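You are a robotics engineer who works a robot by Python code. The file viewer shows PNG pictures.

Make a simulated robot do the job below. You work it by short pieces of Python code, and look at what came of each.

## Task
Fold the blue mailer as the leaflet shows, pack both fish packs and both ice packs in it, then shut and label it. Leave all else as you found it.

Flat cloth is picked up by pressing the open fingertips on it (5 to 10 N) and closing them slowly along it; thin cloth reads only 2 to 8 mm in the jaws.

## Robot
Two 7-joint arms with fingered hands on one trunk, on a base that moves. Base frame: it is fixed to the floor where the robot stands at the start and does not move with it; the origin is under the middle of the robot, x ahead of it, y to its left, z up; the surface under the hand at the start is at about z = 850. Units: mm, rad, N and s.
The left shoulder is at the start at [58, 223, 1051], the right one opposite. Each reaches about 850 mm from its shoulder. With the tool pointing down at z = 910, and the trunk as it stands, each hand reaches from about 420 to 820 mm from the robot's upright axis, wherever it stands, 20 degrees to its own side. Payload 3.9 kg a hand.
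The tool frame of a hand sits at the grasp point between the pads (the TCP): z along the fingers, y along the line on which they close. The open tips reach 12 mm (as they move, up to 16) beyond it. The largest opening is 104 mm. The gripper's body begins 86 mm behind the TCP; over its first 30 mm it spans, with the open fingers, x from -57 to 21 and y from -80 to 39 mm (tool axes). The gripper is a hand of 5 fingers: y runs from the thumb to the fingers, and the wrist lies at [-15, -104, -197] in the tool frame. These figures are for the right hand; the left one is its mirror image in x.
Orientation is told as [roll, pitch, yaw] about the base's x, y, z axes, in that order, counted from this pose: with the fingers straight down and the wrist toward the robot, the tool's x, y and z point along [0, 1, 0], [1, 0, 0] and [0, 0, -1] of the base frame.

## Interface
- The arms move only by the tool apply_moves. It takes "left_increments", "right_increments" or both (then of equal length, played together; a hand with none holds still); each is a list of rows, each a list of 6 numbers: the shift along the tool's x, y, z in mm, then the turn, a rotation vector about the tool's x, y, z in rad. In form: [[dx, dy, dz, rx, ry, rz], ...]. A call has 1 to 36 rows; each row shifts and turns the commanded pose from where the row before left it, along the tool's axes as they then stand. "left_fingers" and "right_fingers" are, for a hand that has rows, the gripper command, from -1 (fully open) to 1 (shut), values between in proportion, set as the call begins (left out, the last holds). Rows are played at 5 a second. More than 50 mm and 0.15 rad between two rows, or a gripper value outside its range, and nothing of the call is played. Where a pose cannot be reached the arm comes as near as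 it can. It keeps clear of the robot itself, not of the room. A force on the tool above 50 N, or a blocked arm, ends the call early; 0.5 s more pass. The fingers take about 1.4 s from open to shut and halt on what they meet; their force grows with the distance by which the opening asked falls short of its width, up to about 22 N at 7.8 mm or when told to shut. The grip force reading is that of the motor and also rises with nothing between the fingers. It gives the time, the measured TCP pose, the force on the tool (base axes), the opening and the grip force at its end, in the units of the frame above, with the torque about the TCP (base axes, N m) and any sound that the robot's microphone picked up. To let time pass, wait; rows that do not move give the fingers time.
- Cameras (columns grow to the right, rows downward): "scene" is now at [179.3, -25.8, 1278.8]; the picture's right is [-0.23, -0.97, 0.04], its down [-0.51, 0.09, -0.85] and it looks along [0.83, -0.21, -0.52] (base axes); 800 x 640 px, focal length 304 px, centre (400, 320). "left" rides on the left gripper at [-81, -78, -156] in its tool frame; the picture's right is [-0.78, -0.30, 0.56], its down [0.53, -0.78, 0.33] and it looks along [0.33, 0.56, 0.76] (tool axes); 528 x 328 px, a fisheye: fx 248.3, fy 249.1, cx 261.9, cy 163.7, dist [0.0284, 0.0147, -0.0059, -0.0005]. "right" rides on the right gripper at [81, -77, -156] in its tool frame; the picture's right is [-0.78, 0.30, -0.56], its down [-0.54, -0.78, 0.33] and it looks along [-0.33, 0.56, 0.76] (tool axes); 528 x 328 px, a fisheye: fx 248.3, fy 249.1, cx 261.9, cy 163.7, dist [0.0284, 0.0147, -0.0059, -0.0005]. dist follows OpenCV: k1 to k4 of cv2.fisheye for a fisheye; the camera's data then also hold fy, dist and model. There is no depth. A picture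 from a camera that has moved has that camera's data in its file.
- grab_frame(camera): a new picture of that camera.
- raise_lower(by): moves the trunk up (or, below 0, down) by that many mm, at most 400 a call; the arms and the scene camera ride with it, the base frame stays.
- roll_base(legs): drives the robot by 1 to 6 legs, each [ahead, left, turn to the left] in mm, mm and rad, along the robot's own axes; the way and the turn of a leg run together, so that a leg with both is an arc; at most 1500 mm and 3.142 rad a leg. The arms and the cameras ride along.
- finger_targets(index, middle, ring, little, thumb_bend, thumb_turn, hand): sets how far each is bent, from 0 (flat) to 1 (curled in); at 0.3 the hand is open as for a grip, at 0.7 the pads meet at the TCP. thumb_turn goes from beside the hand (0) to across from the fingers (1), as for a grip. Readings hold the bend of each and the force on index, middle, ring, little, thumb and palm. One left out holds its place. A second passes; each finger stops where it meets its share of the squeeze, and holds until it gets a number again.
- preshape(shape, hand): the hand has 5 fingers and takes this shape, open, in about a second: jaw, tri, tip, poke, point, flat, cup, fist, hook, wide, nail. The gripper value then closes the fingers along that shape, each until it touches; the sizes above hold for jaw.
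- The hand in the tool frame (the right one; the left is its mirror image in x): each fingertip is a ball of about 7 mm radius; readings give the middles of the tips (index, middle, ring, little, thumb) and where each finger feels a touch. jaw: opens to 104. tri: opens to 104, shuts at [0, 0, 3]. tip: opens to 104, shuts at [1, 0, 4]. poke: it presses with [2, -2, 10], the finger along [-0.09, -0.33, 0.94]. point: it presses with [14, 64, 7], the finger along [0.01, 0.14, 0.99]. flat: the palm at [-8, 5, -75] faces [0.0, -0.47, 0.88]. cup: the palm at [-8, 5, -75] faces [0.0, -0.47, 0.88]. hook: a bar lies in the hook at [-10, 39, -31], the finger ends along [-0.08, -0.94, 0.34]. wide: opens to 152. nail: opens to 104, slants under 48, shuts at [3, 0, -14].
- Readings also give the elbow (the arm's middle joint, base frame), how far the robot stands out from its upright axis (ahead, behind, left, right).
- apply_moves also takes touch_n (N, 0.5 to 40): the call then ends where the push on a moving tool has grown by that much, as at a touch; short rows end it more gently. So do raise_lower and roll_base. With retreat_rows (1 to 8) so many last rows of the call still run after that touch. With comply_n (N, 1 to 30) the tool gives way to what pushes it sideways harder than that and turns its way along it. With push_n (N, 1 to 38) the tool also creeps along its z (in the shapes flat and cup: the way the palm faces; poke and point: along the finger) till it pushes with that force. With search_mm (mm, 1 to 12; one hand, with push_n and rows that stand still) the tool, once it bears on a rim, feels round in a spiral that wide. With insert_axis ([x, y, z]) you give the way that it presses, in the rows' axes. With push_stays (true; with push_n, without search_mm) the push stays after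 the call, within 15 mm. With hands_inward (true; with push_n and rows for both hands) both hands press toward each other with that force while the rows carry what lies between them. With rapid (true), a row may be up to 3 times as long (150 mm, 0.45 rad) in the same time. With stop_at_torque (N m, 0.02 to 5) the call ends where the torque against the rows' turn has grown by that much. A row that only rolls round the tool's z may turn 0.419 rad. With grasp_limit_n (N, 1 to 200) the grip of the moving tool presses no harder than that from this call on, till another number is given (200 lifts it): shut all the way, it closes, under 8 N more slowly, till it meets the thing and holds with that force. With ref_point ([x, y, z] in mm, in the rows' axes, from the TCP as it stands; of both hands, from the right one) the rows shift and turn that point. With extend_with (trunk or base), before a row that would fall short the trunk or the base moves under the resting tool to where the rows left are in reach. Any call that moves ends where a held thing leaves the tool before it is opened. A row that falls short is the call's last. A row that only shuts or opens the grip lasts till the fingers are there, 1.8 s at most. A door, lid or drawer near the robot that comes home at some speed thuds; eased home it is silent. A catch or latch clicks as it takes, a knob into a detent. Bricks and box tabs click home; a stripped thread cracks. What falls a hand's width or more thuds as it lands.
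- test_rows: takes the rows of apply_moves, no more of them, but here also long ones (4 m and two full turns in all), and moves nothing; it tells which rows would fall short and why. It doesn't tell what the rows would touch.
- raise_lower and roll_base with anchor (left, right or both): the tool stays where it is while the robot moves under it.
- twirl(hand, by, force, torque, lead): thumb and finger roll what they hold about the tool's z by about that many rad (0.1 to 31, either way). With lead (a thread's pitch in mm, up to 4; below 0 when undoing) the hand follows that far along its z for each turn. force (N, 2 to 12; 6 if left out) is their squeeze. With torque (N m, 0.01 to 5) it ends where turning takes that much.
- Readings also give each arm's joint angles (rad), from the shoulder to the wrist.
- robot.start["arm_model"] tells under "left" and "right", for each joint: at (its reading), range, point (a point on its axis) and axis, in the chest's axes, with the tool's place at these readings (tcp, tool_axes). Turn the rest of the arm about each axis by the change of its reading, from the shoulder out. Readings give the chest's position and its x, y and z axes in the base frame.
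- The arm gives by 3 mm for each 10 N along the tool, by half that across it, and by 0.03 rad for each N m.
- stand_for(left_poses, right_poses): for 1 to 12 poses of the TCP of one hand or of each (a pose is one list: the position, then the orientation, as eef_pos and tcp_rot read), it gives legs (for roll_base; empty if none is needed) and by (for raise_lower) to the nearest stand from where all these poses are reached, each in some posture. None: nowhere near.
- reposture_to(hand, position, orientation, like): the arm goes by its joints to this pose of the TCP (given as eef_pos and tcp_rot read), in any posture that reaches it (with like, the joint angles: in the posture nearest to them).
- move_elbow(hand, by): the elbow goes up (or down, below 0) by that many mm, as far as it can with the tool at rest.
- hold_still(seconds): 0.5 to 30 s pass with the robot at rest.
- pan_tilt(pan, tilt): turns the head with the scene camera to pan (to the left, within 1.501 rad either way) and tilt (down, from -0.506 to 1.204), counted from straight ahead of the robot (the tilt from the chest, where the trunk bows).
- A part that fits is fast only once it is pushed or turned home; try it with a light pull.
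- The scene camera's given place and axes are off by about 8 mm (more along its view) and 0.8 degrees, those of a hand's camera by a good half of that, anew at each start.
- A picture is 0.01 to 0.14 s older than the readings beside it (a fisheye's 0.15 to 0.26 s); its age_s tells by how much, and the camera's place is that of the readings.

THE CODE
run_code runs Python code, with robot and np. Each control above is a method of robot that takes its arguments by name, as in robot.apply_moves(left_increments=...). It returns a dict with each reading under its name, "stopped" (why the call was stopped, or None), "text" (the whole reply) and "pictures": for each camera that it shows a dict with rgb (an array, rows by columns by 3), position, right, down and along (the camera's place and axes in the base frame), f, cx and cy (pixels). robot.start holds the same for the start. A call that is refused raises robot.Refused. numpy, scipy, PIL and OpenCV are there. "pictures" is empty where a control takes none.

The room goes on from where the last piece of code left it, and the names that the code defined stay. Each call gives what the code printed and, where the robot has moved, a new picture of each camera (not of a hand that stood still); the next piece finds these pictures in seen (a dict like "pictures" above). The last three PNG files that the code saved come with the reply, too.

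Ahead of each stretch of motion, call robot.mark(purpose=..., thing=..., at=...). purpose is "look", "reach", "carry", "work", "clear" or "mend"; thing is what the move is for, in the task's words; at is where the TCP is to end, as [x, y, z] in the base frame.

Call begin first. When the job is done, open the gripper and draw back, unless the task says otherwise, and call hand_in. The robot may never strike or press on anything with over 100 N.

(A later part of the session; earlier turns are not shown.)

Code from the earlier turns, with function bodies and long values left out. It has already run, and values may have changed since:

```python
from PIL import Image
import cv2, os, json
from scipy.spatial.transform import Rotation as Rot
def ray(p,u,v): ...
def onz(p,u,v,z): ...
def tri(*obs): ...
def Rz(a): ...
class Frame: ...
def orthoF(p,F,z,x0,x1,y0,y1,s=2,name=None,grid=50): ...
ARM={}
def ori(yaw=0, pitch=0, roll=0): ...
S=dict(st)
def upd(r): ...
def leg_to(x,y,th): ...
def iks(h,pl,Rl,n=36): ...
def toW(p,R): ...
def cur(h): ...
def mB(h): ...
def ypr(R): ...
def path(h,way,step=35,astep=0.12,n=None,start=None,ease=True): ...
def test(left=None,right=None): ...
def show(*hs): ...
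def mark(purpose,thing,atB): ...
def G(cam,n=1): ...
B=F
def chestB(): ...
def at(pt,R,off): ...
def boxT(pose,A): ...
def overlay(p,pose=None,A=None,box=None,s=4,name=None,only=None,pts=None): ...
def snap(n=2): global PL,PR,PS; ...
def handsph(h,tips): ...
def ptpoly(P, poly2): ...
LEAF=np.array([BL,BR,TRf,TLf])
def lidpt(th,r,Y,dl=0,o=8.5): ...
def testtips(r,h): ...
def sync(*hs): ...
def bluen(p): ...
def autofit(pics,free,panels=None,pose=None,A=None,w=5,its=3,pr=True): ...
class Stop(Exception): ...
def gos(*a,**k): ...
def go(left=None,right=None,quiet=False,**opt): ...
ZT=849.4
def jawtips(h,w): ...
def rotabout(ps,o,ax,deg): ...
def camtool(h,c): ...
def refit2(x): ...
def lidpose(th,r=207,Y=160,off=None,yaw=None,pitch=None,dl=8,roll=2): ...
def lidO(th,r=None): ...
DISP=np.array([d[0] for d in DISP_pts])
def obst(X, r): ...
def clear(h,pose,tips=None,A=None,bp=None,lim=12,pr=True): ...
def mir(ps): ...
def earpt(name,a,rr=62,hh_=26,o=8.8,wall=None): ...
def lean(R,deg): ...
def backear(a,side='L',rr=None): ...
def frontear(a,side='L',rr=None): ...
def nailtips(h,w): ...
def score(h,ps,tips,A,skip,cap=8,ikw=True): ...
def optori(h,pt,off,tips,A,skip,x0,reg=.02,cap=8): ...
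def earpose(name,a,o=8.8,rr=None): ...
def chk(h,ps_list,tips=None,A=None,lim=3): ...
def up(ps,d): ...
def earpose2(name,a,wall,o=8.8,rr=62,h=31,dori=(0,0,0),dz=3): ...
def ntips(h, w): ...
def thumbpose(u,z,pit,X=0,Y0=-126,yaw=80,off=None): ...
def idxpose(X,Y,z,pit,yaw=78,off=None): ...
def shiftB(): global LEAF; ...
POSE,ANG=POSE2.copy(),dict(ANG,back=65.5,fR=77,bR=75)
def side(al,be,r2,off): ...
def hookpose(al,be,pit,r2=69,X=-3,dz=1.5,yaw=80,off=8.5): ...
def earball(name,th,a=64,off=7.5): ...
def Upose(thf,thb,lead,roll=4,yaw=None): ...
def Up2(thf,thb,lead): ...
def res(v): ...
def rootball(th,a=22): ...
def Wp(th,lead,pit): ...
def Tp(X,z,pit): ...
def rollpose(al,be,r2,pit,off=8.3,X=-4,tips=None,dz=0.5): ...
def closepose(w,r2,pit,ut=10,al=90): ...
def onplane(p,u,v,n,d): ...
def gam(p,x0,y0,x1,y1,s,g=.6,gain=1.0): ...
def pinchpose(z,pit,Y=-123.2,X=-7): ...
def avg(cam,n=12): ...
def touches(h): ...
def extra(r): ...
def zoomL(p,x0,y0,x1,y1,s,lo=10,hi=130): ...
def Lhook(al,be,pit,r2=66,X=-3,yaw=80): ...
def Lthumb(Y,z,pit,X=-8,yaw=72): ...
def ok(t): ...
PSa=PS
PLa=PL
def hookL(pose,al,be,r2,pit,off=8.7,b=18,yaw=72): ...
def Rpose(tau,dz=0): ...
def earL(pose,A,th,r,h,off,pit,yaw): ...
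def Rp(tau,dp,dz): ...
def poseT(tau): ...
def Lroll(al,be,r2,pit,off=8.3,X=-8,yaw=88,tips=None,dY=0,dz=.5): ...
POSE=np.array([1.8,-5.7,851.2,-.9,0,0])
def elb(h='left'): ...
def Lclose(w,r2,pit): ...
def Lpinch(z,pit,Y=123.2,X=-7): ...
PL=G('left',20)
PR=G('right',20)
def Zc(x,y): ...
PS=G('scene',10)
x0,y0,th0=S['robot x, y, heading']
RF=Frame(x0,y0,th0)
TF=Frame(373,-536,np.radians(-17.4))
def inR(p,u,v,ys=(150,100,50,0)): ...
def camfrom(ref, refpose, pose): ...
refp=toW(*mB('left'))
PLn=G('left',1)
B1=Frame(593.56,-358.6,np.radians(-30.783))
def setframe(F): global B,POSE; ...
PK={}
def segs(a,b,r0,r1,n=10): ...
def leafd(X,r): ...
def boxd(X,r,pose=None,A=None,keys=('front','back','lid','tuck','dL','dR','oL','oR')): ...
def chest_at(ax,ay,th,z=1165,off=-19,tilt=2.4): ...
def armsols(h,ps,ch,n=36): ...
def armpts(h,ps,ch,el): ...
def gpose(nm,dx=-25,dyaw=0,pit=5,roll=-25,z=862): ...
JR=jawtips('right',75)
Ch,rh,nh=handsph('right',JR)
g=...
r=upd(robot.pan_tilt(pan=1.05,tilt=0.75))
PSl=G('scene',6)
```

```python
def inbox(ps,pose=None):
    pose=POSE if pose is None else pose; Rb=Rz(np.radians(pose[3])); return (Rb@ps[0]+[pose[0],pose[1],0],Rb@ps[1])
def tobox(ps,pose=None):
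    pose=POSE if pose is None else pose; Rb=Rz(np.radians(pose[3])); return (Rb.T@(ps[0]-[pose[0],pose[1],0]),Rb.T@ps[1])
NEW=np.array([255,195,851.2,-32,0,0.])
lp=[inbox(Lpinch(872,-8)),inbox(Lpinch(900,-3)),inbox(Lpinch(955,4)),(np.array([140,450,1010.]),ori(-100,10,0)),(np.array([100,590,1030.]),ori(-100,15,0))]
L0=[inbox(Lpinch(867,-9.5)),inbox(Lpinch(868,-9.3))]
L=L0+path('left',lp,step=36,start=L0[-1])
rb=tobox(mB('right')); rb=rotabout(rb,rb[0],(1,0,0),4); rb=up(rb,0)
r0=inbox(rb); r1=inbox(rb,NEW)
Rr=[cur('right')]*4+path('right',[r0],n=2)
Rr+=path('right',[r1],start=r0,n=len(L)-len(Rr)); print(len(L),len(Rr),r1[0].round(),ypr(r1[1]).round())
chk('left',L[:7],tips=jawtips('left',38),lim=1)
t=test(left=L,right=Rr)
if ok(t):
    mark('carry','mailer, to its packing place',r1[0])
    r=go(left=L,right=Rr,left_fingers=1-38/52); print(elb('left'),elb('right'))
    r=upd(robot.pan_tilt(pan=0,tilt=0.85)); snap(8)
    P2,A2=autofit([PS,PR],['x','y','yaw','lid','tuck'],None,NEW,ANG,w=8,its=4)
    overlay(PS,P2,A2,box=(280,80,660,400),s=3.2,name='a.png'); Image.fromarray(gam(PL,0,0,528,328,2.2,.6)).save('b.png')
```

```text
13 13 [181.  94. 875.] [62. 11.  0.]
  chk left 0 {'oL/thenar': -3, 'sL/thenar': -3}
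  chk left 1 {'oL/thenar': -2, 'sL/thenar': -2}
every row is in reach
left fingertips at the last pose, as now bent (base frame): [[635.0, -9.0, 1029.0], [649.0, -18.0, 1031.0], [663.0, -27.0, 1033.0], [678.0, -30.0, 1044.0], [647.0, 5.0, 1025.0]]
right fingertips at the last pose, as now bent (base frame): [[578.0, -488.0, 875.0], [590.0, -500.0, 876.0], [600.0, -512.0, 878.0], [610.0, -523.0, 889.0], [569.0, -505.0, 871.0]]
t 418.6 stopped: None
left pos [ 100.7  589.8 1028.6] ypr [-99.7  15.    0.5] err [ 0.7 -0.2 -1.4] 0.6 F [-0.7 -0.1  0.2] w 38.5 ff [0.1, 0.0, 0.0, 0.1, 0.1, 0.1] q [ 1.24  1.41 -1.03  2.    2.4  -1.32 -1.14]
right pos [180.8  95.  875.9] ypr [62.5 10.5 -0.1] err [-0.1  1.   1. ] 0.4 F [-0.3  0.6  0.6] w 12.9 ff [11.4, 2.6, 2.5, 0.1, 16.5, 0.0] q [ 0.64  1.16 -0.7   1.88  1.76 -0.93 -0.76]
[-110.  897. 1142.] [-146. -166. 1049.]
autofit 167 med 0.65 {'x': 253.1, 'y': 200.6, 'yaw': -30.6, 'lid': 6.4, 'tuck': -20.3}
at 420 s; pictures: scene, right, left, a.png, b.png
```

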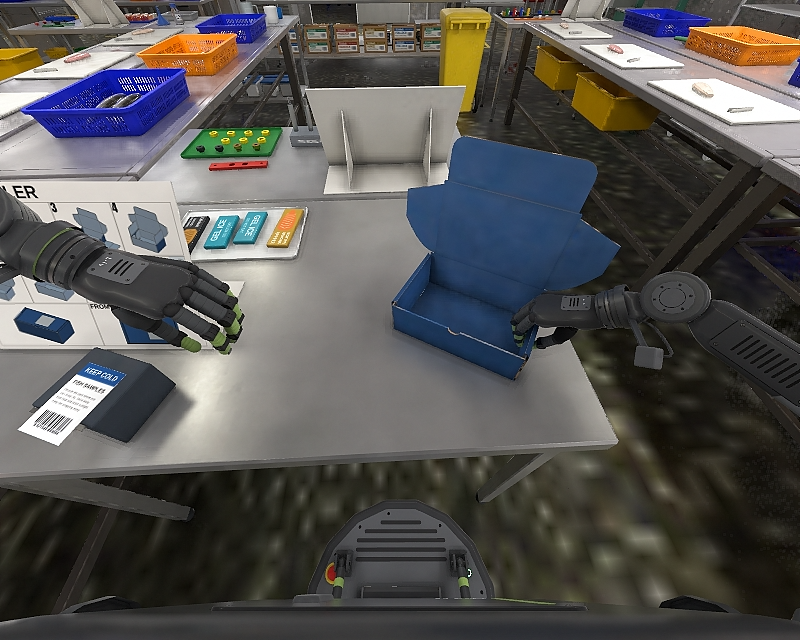

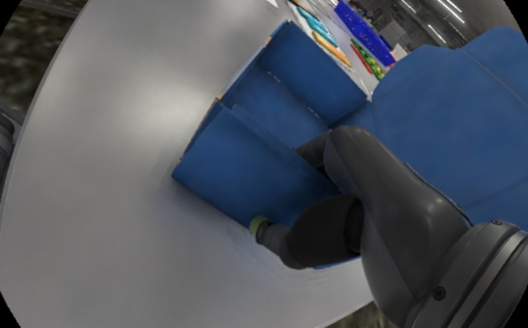

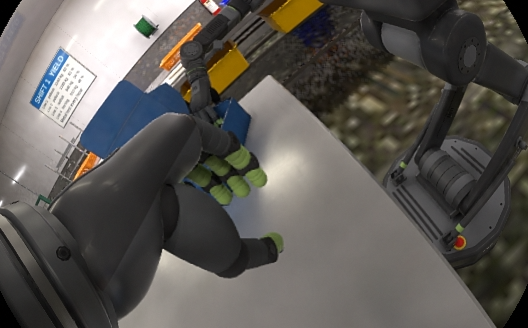

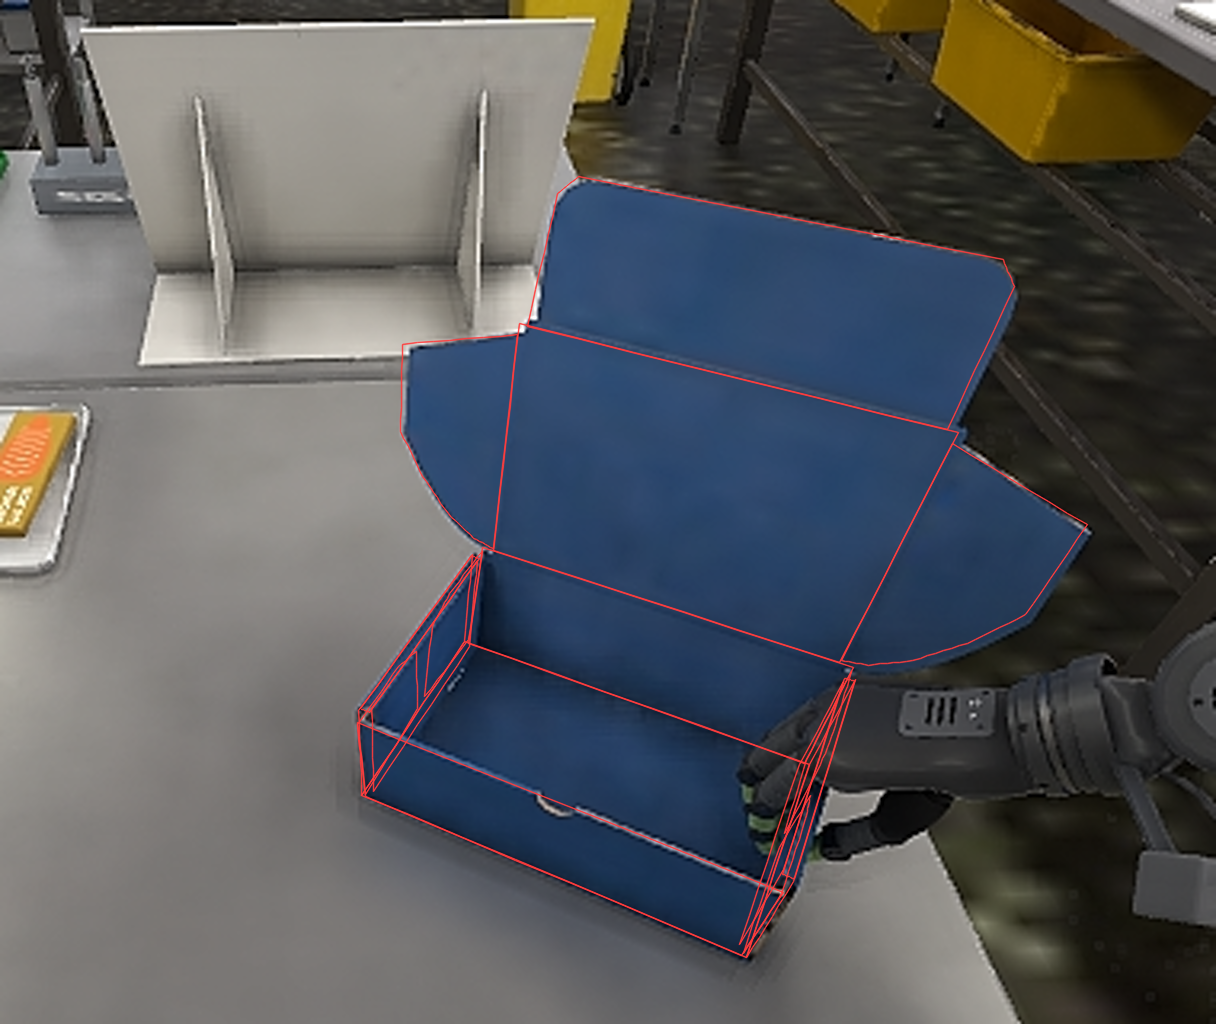

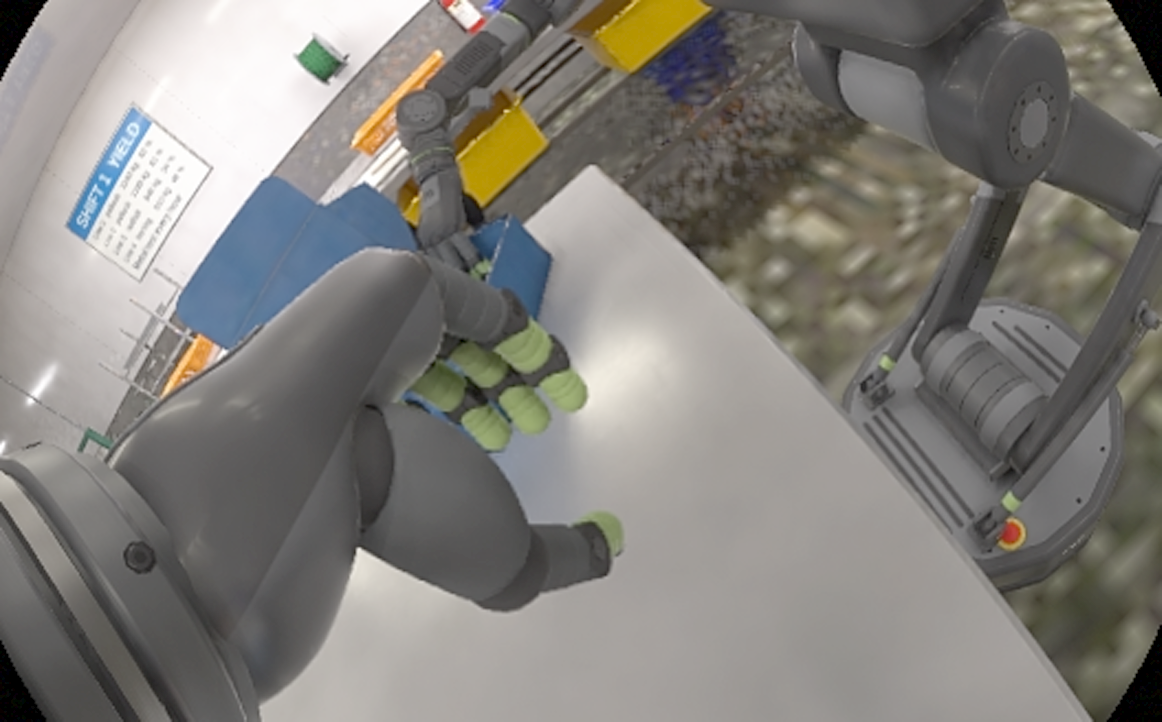

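```python
x0,y0,th0=S['robot x, y, heading']; RF=Frame(x0,y0,th0)
print(RF.l(PL['position']).round())
for nm,(u,v) in dict(centre=(1033,123),nearfront=(985,140),nearbot=(1010,187),nearback=(1068,100),nearfront2=(930,130),farfront=(795,45),farbot=(812,95),drum=(845,115),chest=(700,5),chest2=(900,48)).items():
    print(nm,np.array(inR(PL,u/2.2,v/2.2,(170,140,110,80,-80,-110,-140))).tolist())
for nm,(u,v) in dict(farfront=(489,25),far2=(492,45),far3=(505,63)).items(): print('PLa',nm,np.array(inR(PLa,u,v,(-80,-110,-140))).tolist())
print(TF.l(np.array([onz(PS,u,v,ZT) for u,v in [(100,472),(300,463),(500,452),(617,443),(590,385)]])).round())
```

```text
[ 259.  362. 1157.]
centre [[37.0, 934.0], [2.0, 899.0], [-33.0, 864.0], [-68.0, 829.0], [-253.0, 644.0], [-288.0, 609.0], [-323.0, 574.0]]
nearfront [[79.0, 950.0], [51.0, 917.0], [23.0, 885.0], [-5.0, 853.0], [-155.0, 680.0], [-183.0, 648.0], [-211.0, 616.0]]
nearbot [[65.0, 905.0], [35.0, 865.0], [5.0, 826.0], [-26.0, 786.0], [-187.0, 576.0], [-218.0, 537.0], [-248.0, 498.0]]
nearback [[-1.0, 927.0], [-42.0, 892.0], [-82.0, 856.0], [-123.0, 820.0], [-340.0, 629.0], [-381.0, 593.0], [-421.0, 557.0]]
nearfront2 [[115.0, 981.0], [93.0, 953.0], [70.0, 926.0], [47.0, 898.0], [-73.0, 752.0], [-95.0, 724.0], [-118.0, 697.0]]
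farfront [[165.0, 1060.0], [150.0, 1045.0], [135.0, 1030.0], [120.0, 1015.0], [41.0, 935.0], [27.0, 920.0], [12.0, 905.0]]
farbot [[168.0, 1037.0], [154.0, 1019.0], [139.0, 1000.0], [125.0, 982.0], [49.0, 882.0], [35.0, 864.0], [20.0, 845.0]]
drum [[157.0, 1019.0], [142.0, 998.0], [126.0, 976.0], [110.0, 955.0], [25.0, 840.0], [9.0, 819.0], [-7.0, 797.0]]
chest [[190.0, 1096.0], [180.0, 1087.0], [169.0, 1078.0], [158.0, 1068.0], [101.0, 1018.0], [90.0, 1008.0], [79.0, 999.0]]
chest2 [[117.0, 1029.0], [95.0, 1009.0], [72.0, 989.0], [50.0, 969.0], [-69.0, 863.0], [-91.0, 843.0], [-113.0, 823.0]]
PLa farfront [[53.0, 922.0], [33.0, 913.0], [12.0, 905.0]]
PLa far2 [[55.0, 887.0], [35.0, 876.0], [14.0, 865.0]]
PLa far3 [[31.0, 847.0], [9.0, 833.0], [-13.0, 819.0]]
[[ -1. 809. 849.]
 [ -4. 504. 849.]
 [ -4. 190. 849.]
 [ -0.  -2. 849.]
 [102.  -4. 849.]]
at 420 s; pictures: none, as the robot has not moved
```

```python
POSE=np.array([253.1,200.6,851.2,-30.6,0,0]); ANG.update(lid=3,tuck=-6)
def robotB():
    x,y,t=S['robot x, y, heading']; p=B.l(np.array([x,y,0])); return np.array([p[0],p[1],np.degrees(t-B.yaw)])
def drive(x,y,th,**kw):
    w=B.w(np.array([x,y,0.])); leg=leg_to(w[0],w[1],B.yaw+np.radians(th)); print('leg',np.round(leg,3))
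    r=upd(robot.roll_base(legs=[leg],**kw)); sync(); print('t',r['clock'],'stopped:',r['stopped']); extra(r); print('robot',robotB().round(1)); return r
def arc(x,y,th,n=10):
    w=B.w(np.array([x,y,0.])); a,b,c=leg_to(w[0],w[1],B.yaw+np.radians(th)); x0,y0,t0=robotB(); out=[]
    for u in np.linspace(1e-6,1,n):
        t=c*u+1e-9; Vm=np.array([[np.sin(t),-(1-np.cos(t))],[1-np.cos(t),np.sin(t)]])/t; d=Rz(np.radians(t0))[:2,:2]@Vm@np.array([a*u,b*u]); out.append((x0+d[0],y0+d[1],t0+np.degrees(t)))
    return out
def ride(ps,a,b):
    Q=Rz(np.radians(b[2]-a[2])); return (Q@(ps[0]-[a[0],a[1],0])+[b[0],b[1],0],Q@ps[1])
c=cur('right'); hover=(np.array([78,0,1020.]),Rot.from_euler('z',np.radians(-28)).as_matrix()@gpose('yellow',dx=-15,roll=-15)[1])
Rr=[c,c]+path('right',[up(c,40),up(c,85),hover],step=36)
chk('right',Rr,tips=jawtips('right',50),lim=2)
r0=robotB(); lp=mB('left')
for s in arc(-115,750,25):
    hip=max(s[0]+34*np.cos(np.radians(s[2]))+125*abs(np.sin(np.radians(s[2]))),-999)
    a=ride(hover,r0,s); b=ride(lp,r0,s); Xr=Ch@a[1].T+a[0]; Cl,rl,_=handsph('left',jawtips('left',38)); Xl=Cl@b[1].T+b[0]
    print(np.round(s),'hip',round(hip),'R',a[0].round(),round(boxd(Xr,rh).min()),round(leafd(Xr,rh).min()),'L',b[0].round(),round(leafd(Xl,rl).min()),round(obst(Xl,rl)[1].min()))
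t=test(right=Rr)
```

```text
chk right 3 {'iR/thumb3': -10, 'oR/thumb3': -9, 'bR/thumb3': -5, 'oR/thumb2': -3, 'sR/thumb2': -3}
  chk right 4 {'iR/thumb2': 1, 'iR/thumb3': 1, 'sR/thumb2': 2, 'sR/thumb3': 2}
[-236.  361.   -3.] hip -196 R [  78.    0. 1020.] 106 673 L [ 101.  590. 1028.] 183 143
[-214.  401.    0.] hip -179 R [ 120.   57. 1020.] 80 607 L [ 111.  647. 1028.] 167 107
[-193.  442.    3.] hip -152 R [ 158.  116. 1020.] 80 541 L [ 117.  705. 1028.] 145 82
[-175.  484.    6.] hip -127 R [ 193.  178. 1020.] 77 474 L [ 121.  763. 1028.] 140 80
[-159.  527.   10.] hip -105 R [ 225.  241. 1020.] 84 406 L [ 121.  822. 1028.] 140 80
[-145.  570.   13.] hip -85 R [ 254.  306. 1020.] 78 338 L [ 119.  880. 1028.] 144 82
[-134.  614.   16.] hip -68 R [ 279.  372. 1020.] 71 268 L [ 113.  938. 1028.] 150 97
[-125.  659.   19.] hip -53 R [ 300.  439. 1020.] 91 198 L [ 104.  996. 1028.] 159 118
[-119.  704.   22.] hip -41 R [ 318.  508. 1020.] 143 128 L [  92. 1053. 1028.] 171 152
[-115.  750.   25.] hip -31 R [ 332.  577. 1020.] 202 58 L [  77. 1109. 1028.] 185 195
every row is in reach
right fingertips at the last pose, as now bent (base frame): [[453.0, -548.0, 1017.0], [463.0, -560.0, 1022.0], [471.0, -573.0, 1029.0], [479.0, -581.0, 1043.0], [442.0, -564.0, 1017.0]]
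at 420 s; pictures: scene
```

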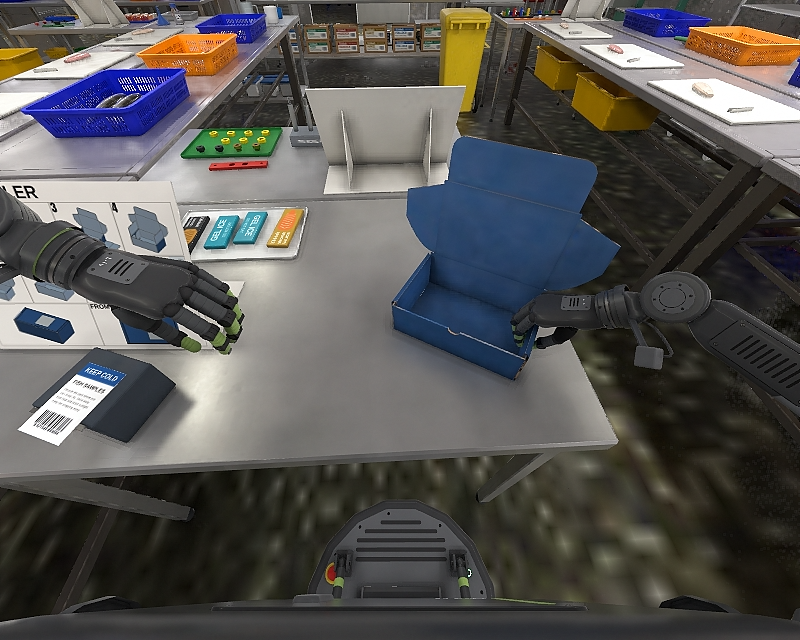

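```python
print([tobox(p)[0].round().tolist() for p in Rr])
Rr=[c,c,up(c,12),up(c,42),up(c,76)]+path('right',[(up(c,105)[0]+[-20,-15,0],c[1]),hover],step=38,start=up(c,76),ease=False)
print([tobox(p)[0].round().tolist() for p in Rr]); chk('right',Rr,tips=jawtips('right',50),lim=2)
```

```text
[[-8.0, -129.0, 875.0], [-8.0, -129.0, 875.0], [-4.0, -115.0, 885.0], [3.0, -88.0, 905.0], [10.0, -60.0, 925.0], [17.0, -33.0, 945.0], [20.0, -19.0, 962.0], [11.0, -52.0, 969.0], [2.0, -84.0, 977.0], [-8.0, -116.0, 985.0], [-17.0, -149.0, 993.0], [-26.0, -181.0, 1001.0], [-35.0, -213.0, 1008.0], [-44.0, -246.0, 1016.0], [-49.0, -262.0, 1020.0]]
[[-8.0, -129.0, 875.0], [-8.0, -129.0, 875.0], [-4.0, -112.0, 887.0], [7.0, -71.0, 917.0], [19.0, -24.0, 951.0], [18.0, -12.0, 981.0], [9.0, -47.0, 986.0], [-1.0, -83.0, 992.0], [-10.0, -119.0, 997.0], [-20.0, -155.0, 1003.0], [-29.0, -190.0, 1009.0], [-39.0, -226.0, 1014.0], [-49.0, -262.0, 1020.0]]
  chk right 3 {'iR/thumb2': -10, 'iR/thumb3': -9, 'sR/thumb2': -8, 'bR/thumb2': -5, 'bR/thumb3': -5}
at 420 s; pictures: none, as the robot has not moved
```

```python
def up(ps,d): return (ps[0]+(np.array([0,0,d],float) if np.isscalar(d) else np.array(d,float)),ps[1])
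Rr=[c,c,up(c,12),up(c,42),up(c,76)]+path('right',[up(c,[-20,-15,105]),hover],step=38,start=up(c,76),ease=False)
print([tobox(p)[0].round().tolist() for p in Rr]); chk('right',Rr,tips=jawtips('right',50),lim=2)
t=test(right=Rr)
if ok(t):
    mark('clear','mailer',hover[0])
    r=gos(right=Rr,right_fingers=1-50/52)
    snap(4); P2,A2=autofit([PS,PR],['x','y','yaw','lid','tuck'],None,POSE,ANG,w=6,its=4); PSb=PS
    Image.fromarray(gam(PS,370,230,560,400,6,.7)).save('a.png'); Image.fromarray(gam(PR,0,0,528,328,2.2,.7)).save('b.png')
```

```text
[[-8.0, -129.0, 875.0], [-8.0, -129.0, 875.0], [-8.0, -129.0, 887.0], [-8.0, -129.0, 917.0], [-8.0, -129.0, 951.0], [-16.0, -148.0, 975.0], [-24.0, -175.0, 988.0], [-32.0, -204.0, 999.0], [-40.0, -233.0, 1009.0], [-49.0, -262.0, 1020.0]]
every row is in reach
right fingertips at the last pose, as now bent (base frame): [[453.0, -548.0, 1017.0], [463.0, -561.0, 1022.0], [471.0, -573.0, 1029.0], [479.0, -581.0, 1043.0], [442.0, -564.0, 1017.0]]
t 424.1 stopped: None
right pos [  76.9    1.6 1020.6] ypr [ 57.    4.9 -14.9] err [-1.1  1.6  0.6] 0.2 F [-0.  -0.5 -0.4] w 49.6 ff [0.0, 0.0, 0.0, 0.0, 0.0, 0.0] q [ 0.8   1.97 -0.78  2.29  2.16 -0.68 -0.91]
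autofit 238 med 0.7 {'x': 253.3, 'y': 198.4, 'yaw': -30.4, 'lid': 4.4, 'tuck': -6.7}
at 424 s; pictures: scene, right, a.png, b.png
```

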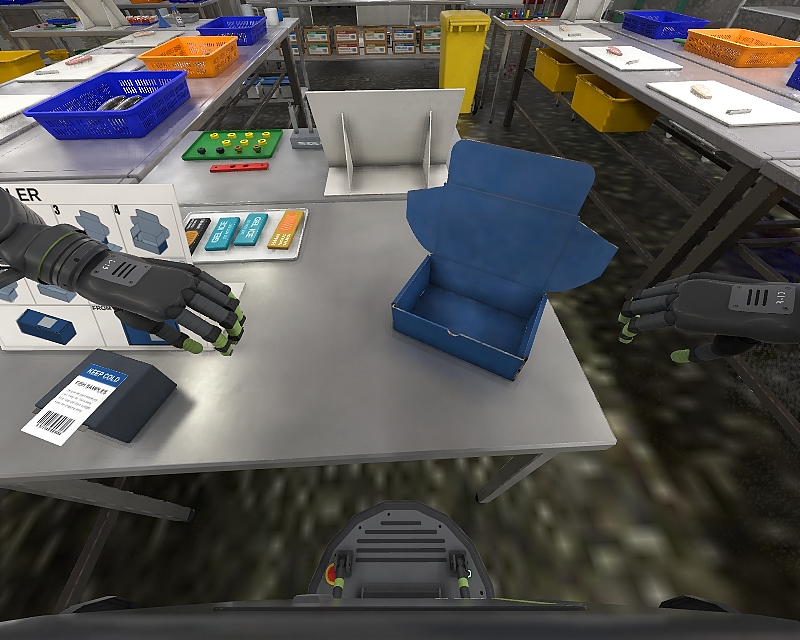

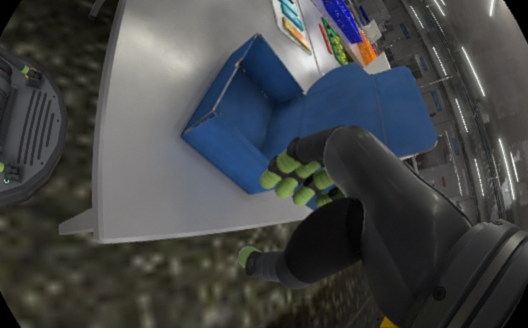

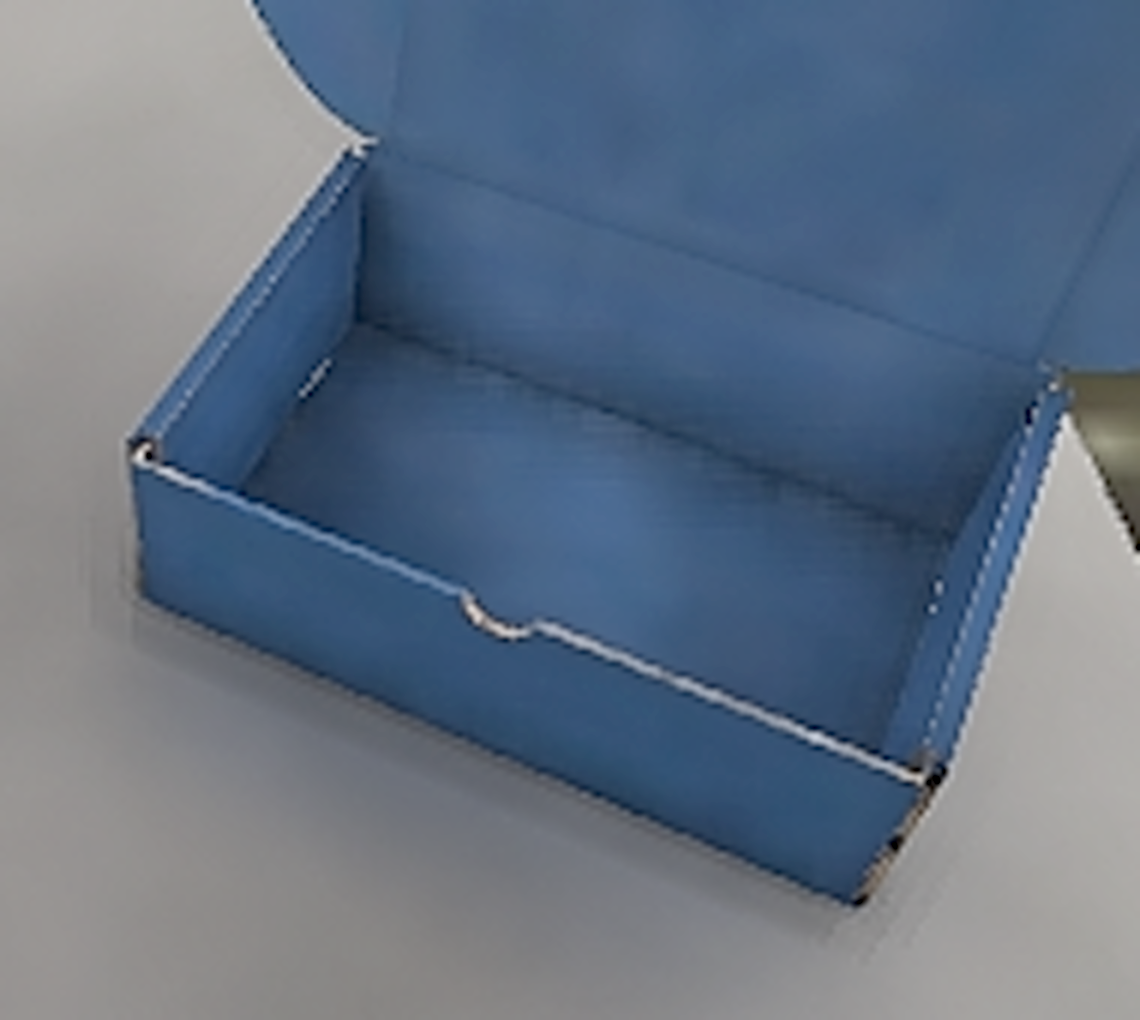

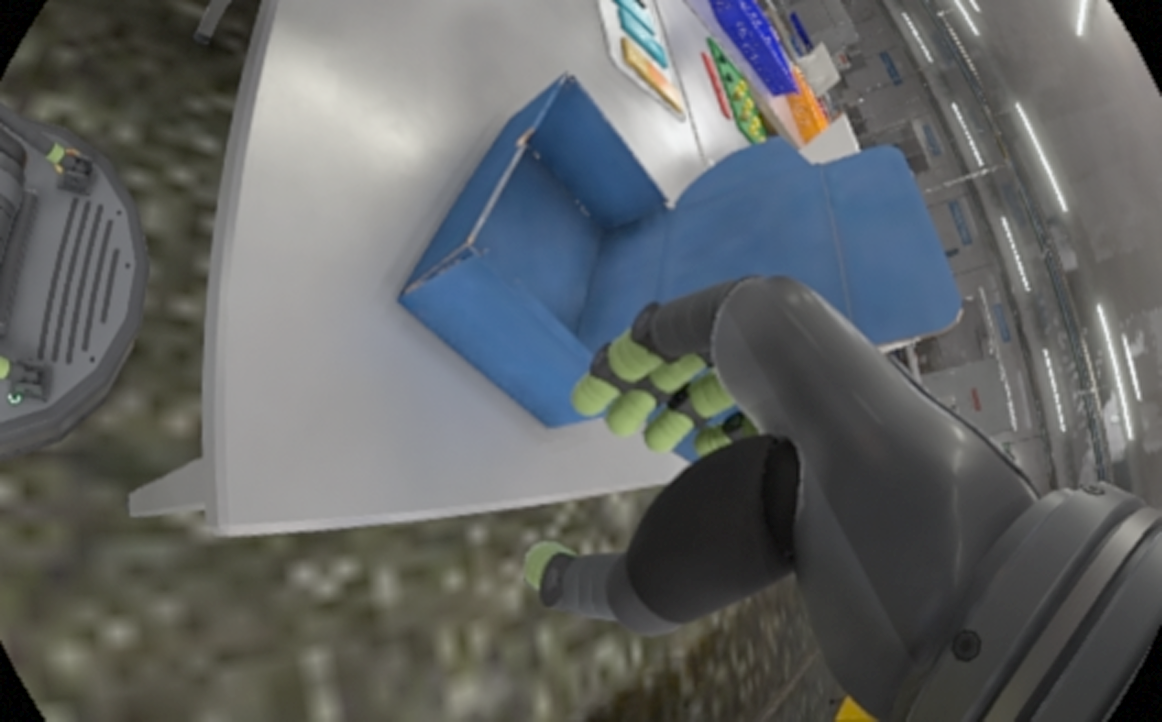

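```python
POSE=np.array([253.3,198.4,851.2,-30.4,0,0]); ANG.update(lid=4.4,tuck=-6.7)
r0=robotB(); good=True
for h in ('right','left'):
    A_,r_=armpts(h,mB(h),chestB(),B.l(np.array(S[h+'_elbow']))); C_,rc,_=handsph(h,S[h+'_fingertips']); p=mB(h); X=np.vstack([A_,C_@p[1].T+p[0]]); rr=np.r_[r_,rc]; out=[]
    for s in arc(-115,750,25):
        Q=Rz(np.radians(s[2]-r0[2])); Y=(X-[r0[0],r0[1],0])@Q.T+[s[0],s[1],0]; out.append((round(boxd(Y,rr).min()),round(leafd(Y,rr).min()),round(obst(Y,rr)[1].min())))
    print(h,elb(h),'lowest',round((X[:,2]-rr).min()),np.min(out,0)); good&=np.min(out)>30
if good:
    mark('reach','fish packs and ice packs',(332,577,1020))
    r=drive(-115,750,25)
    r=upd(robot.pan_tilt(pan=-.6,tilt=0.8)); show(); snap(20); PSc=PS; PRc=PR
    print(TF.l(np.array(S['chest position'])).round())
    orthoF(PS,TF,850,-50,800,-50,1000,s=1.1,name='a.png',grid=100)
```

```text
right [-308. -169. 1255.] lowest 1006 [ 72  62 225]
left [-112.  898. 1143.] lowest 1010 [251 138  80]
leg [195.67 361.59   0.49]
t 427.1 stopped: None
robot [-108.5  746.9   24.7]
left pos [  75.  1104.5 1029.8] ypr [-72.2  15.1   0.1] err [-1.  -0.2  0.7] 0.0 F [0.4 0.  0.1] w 38.3 ff [0.1, 0.0, 0.0, 0.0, 0.0, 0.0] q [ 1.23  1.4  -1.03  2.    2.4  -1.32 -1.15]
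right pos [ 327.4  572.3 1019.6] ypr [ 84.6   4.9 -15.1] err [-1.5  0.3 -0.1] 0.1 F [ 0.5 -0.3  0.3] w 49.6 ff [0.0, 0.0, 0.1, 0.1, 0.0, 0.0] q [ 0.8   1.97 -0.78  2.29  2.16 -0.68 -0.91]
[-128.  738. 1163.]
at 429 s; pictures: scene, right, left, a.png
```

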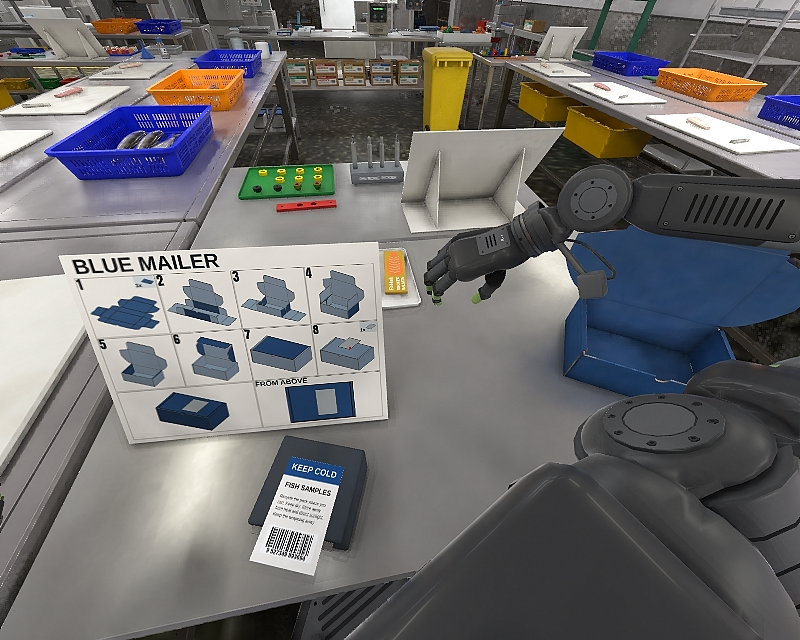

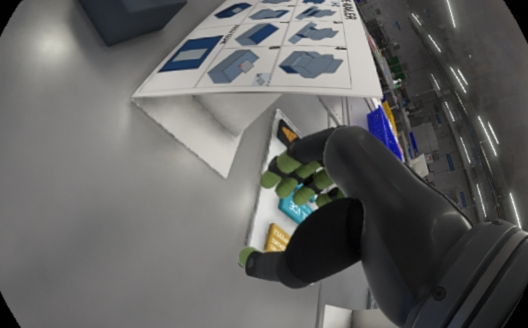

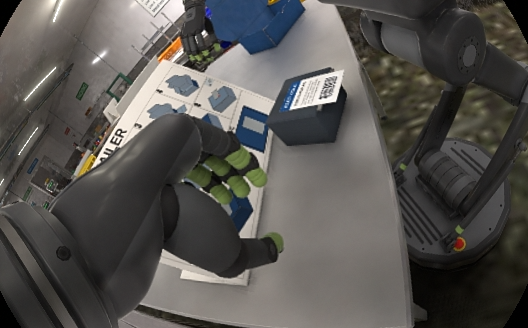

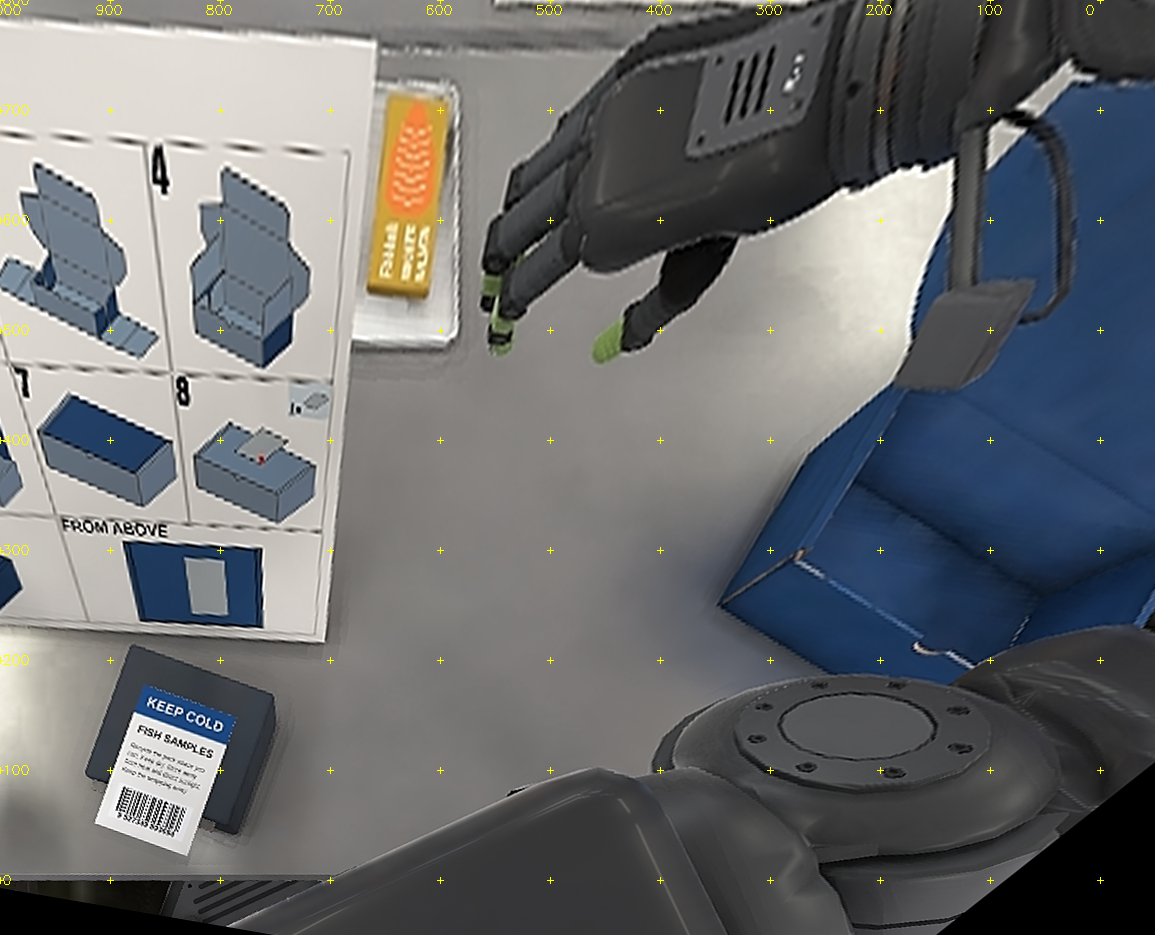

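```python
PS=G('scene',60); PSc=PS; PLc=G('left',30); PRc=G('right',20)
cs=[(129,444),(388,419),(379,241),(59,255)]
Hm=cv2.getPerspectiveTransform(np.float32(cs)-.5,np.float32([(0,990),(1400,990),(1400,0),(0,0)]))
im=cv2.warpPerspective(np.ascontiguousarray(PS['rgb']),Hm,(1400,990),flags=cv2.INTER_LANCZOS4); Image.fromarray(im).save('a.png')
Image.fromarray(gam(PS,370,235,435,315,12,.9)).save('b.png')
Image.fromarray(gam(PRc,120,60,340,300,5,.8)).save('c.png')
```

```text
at 429 s; pictures: a.png, b.png, c.png
```

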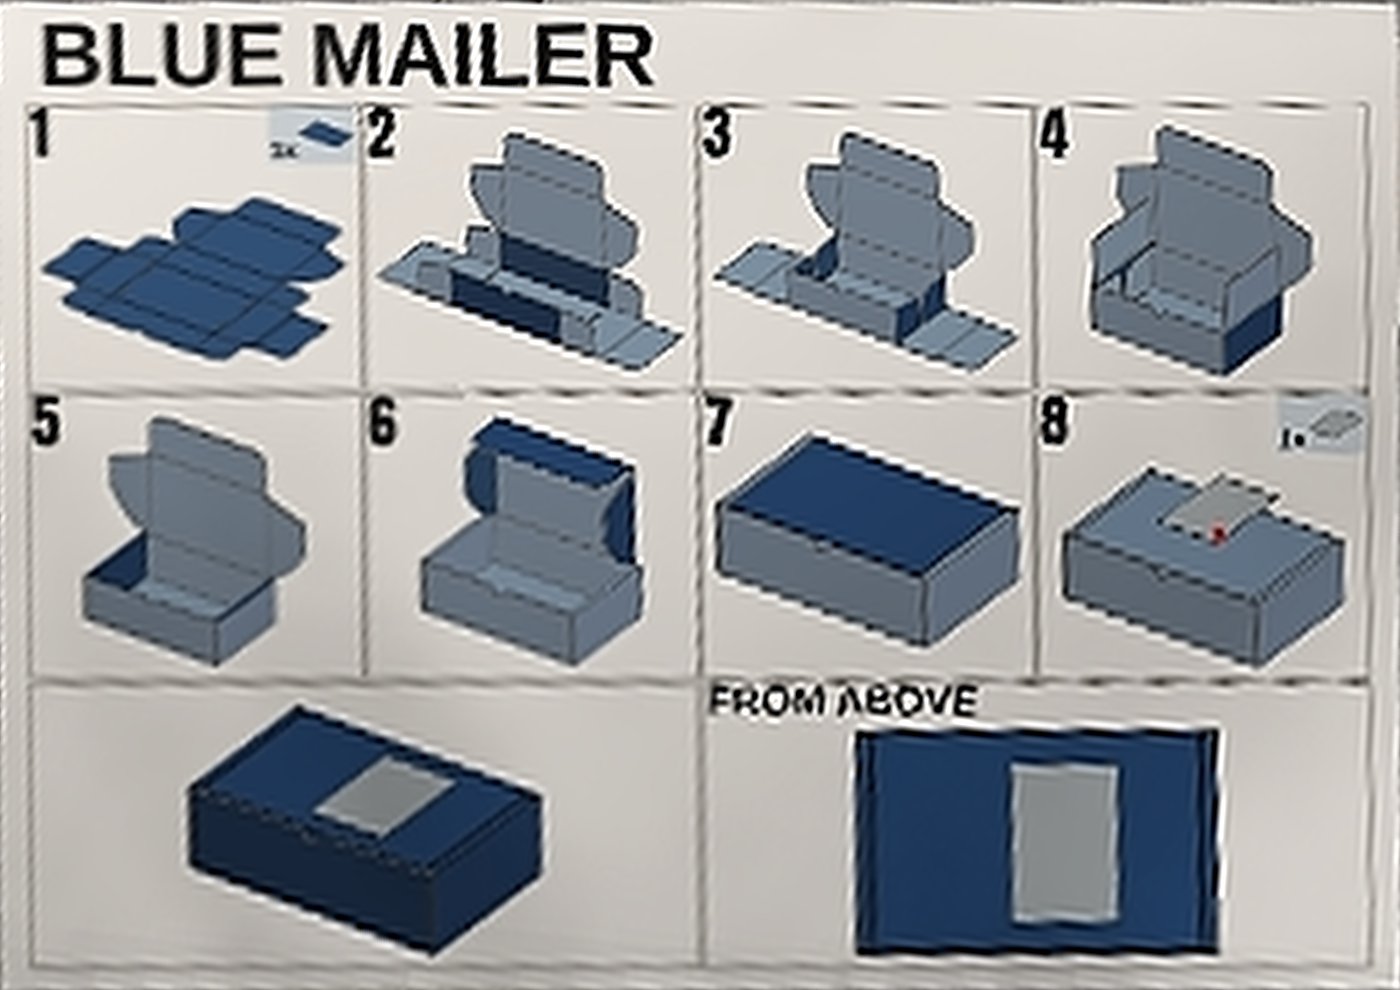

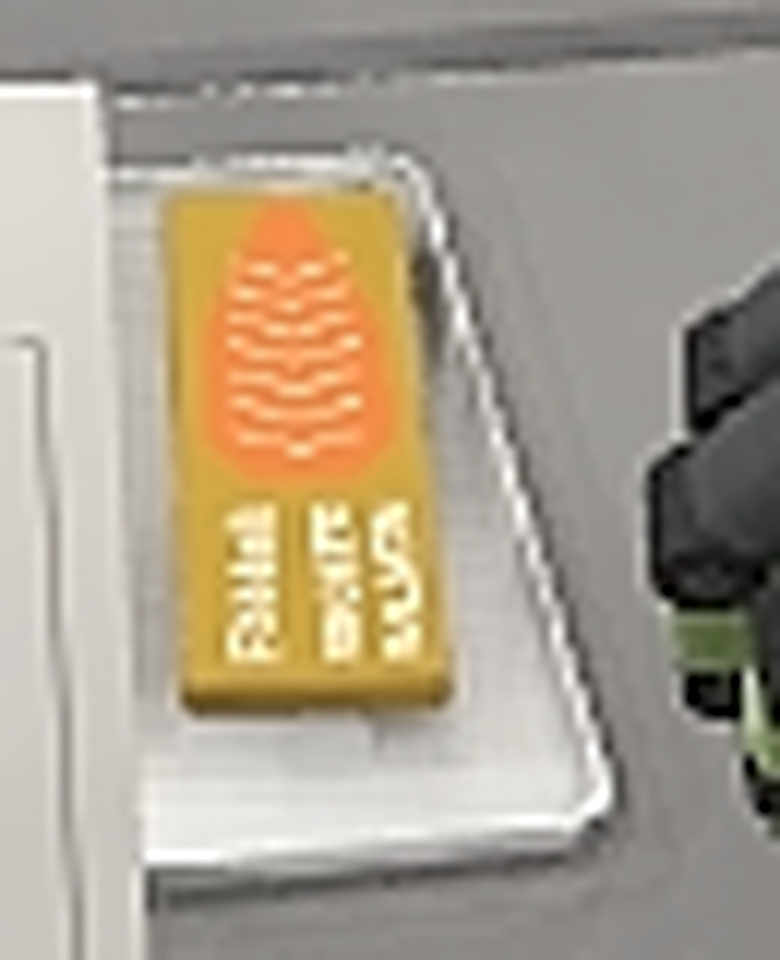

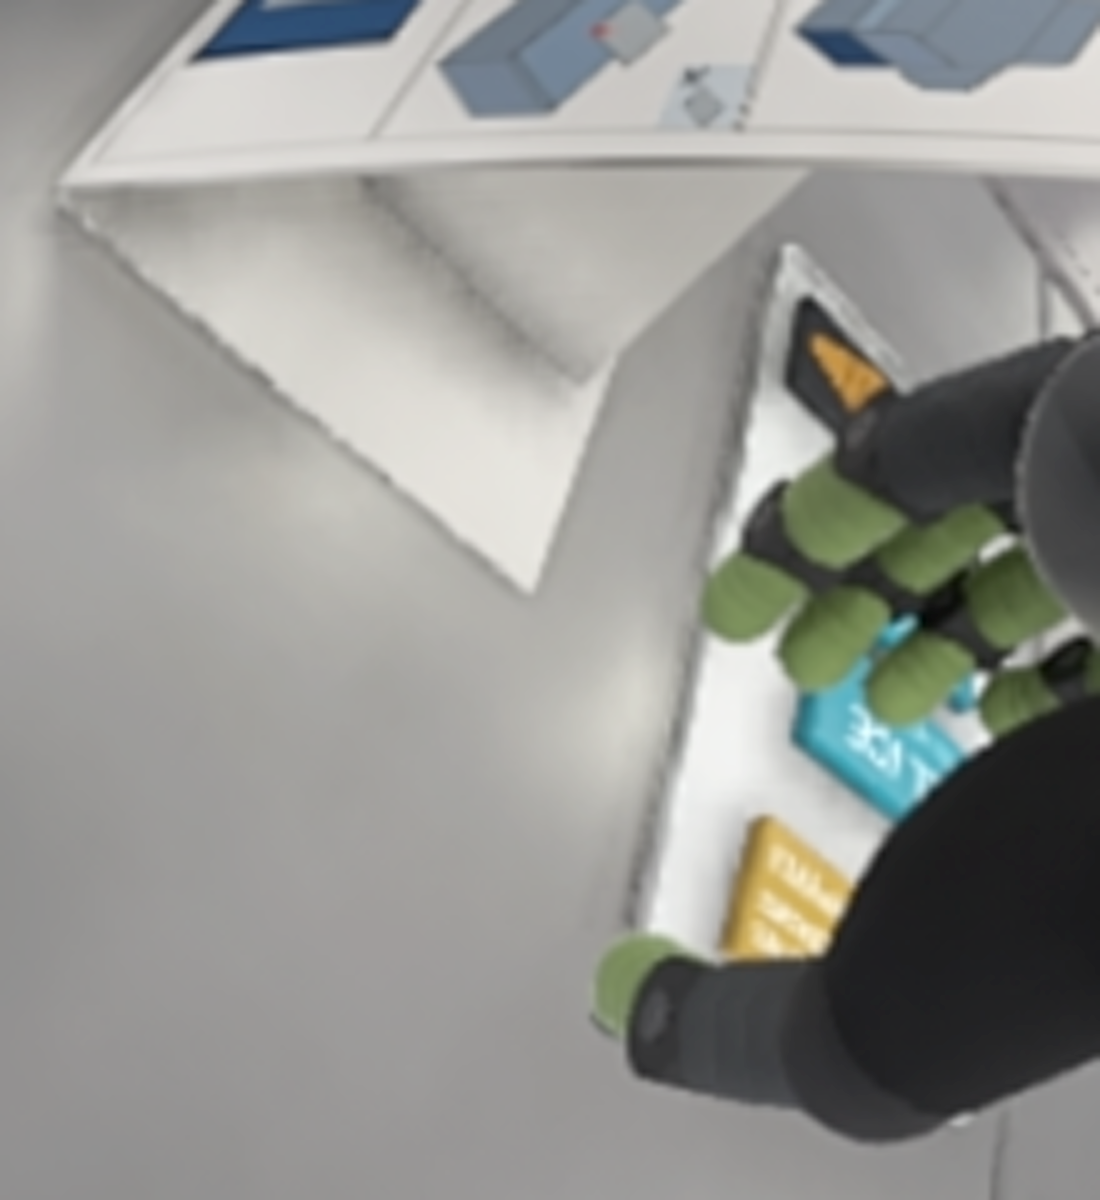

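```python
def T3(*o):
    X,e=tri(*o); return B.l(X).round(1),np.round(e,1)
s_=lambda x,y:(PSc,370+x/12,235+y/12); a_=lambda x,y:(PSa,)+Zc(x,y); r_=lambda x,y:(PRc,120+x/5,60+y/5)
print('Y nl',T3(s_(183,690),a_(730,435),r_(762,818))); print('Y nr',T3(s_(452,685),a_(882,438))); print('Y fl',T3(s_(165,195),a_(858,175))); print('Y fr',T3(s_(400,192),a_(990,178)))
print('Y nl bottom',T3(s_(190,715),a_(738,455))); print('tray nr',T3(s_(610,820),a_(942,520))); print('tray fr',T3(s_(412,160),a_(1015,160)))
print('ice1 nr',T3(r_(800,735),a_(642,418)))
for nm,o,z in [('black nl',r_(805,300),864),('black nr',r_(790,378),864),('tray nl',r_(788,245),860),('base rr',r_(530,595),852),('gusset foot',r_(590,385),852),('leaf br',r_(60,190),850)]: print(nm,B.l(onz(*o,z)).round())
print('gusset up',B.l(onplane(PRc,120+810/5,60+172/5,B.R@np.array([0,1.,0]),float(B.w(np.array([0,790.,0]))@(B.R@np.array([0,1.,0]))))).round())
print('leaf br',T3((PSc,388,419),r_(60,190))); print('leaf tr',T3((PSc,379,241),(PSa,167,156)))
Image.fromarray(gam(PSc,235,425,385,590,7,.9)).save('a.png'); Image.fromarray(gam(PLc,255,55,360,155,10,.8)).save('b.png')
```

```text
Y nl (array([529.1, 667.2, 861.4]), array([0.1, 0.6, 0.7]))
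Y nr (array([524. , 612.6, 861.4]), array([0.4, 0.4]))
Y fl (array([694.5, 648.9, 863.3]), array([0.1, 0.1]))
Y fr (array([688.4, 594.4, 863.6]), array([0., 0.]))
Y nl bottom (array([525.6, 666.4, 856.8]), array([0.2, 0.2]))
tray nr (array([486.7, 587.3, 854.6]), array([0.1, 0.1]))
tray fr (array([707.8, 587.9, 859.1]), array([0.2, 0.2]))
ice1 nr (array([522.8, 693.9, 876.6]), array([0.6, 0.5]))
black nl [497. 903. 864.]
black nr [497. 854. 864.]
tray nl [484. 929. 860.]
base rr [407. 694. 852.]
gusset foot [406. 783. 852.]
leaf br [217. 710. 850.]
gusset up [-511.  790. 1217.]
leaf br (array([215.3, 706. , 854.1]), array([0.8, 1. ]))
leaf tr (array([ 367.3,  695.5, 1113.3]), array([0.8, 0.8]))
at 429 s; pictures: a.png, b.png
```

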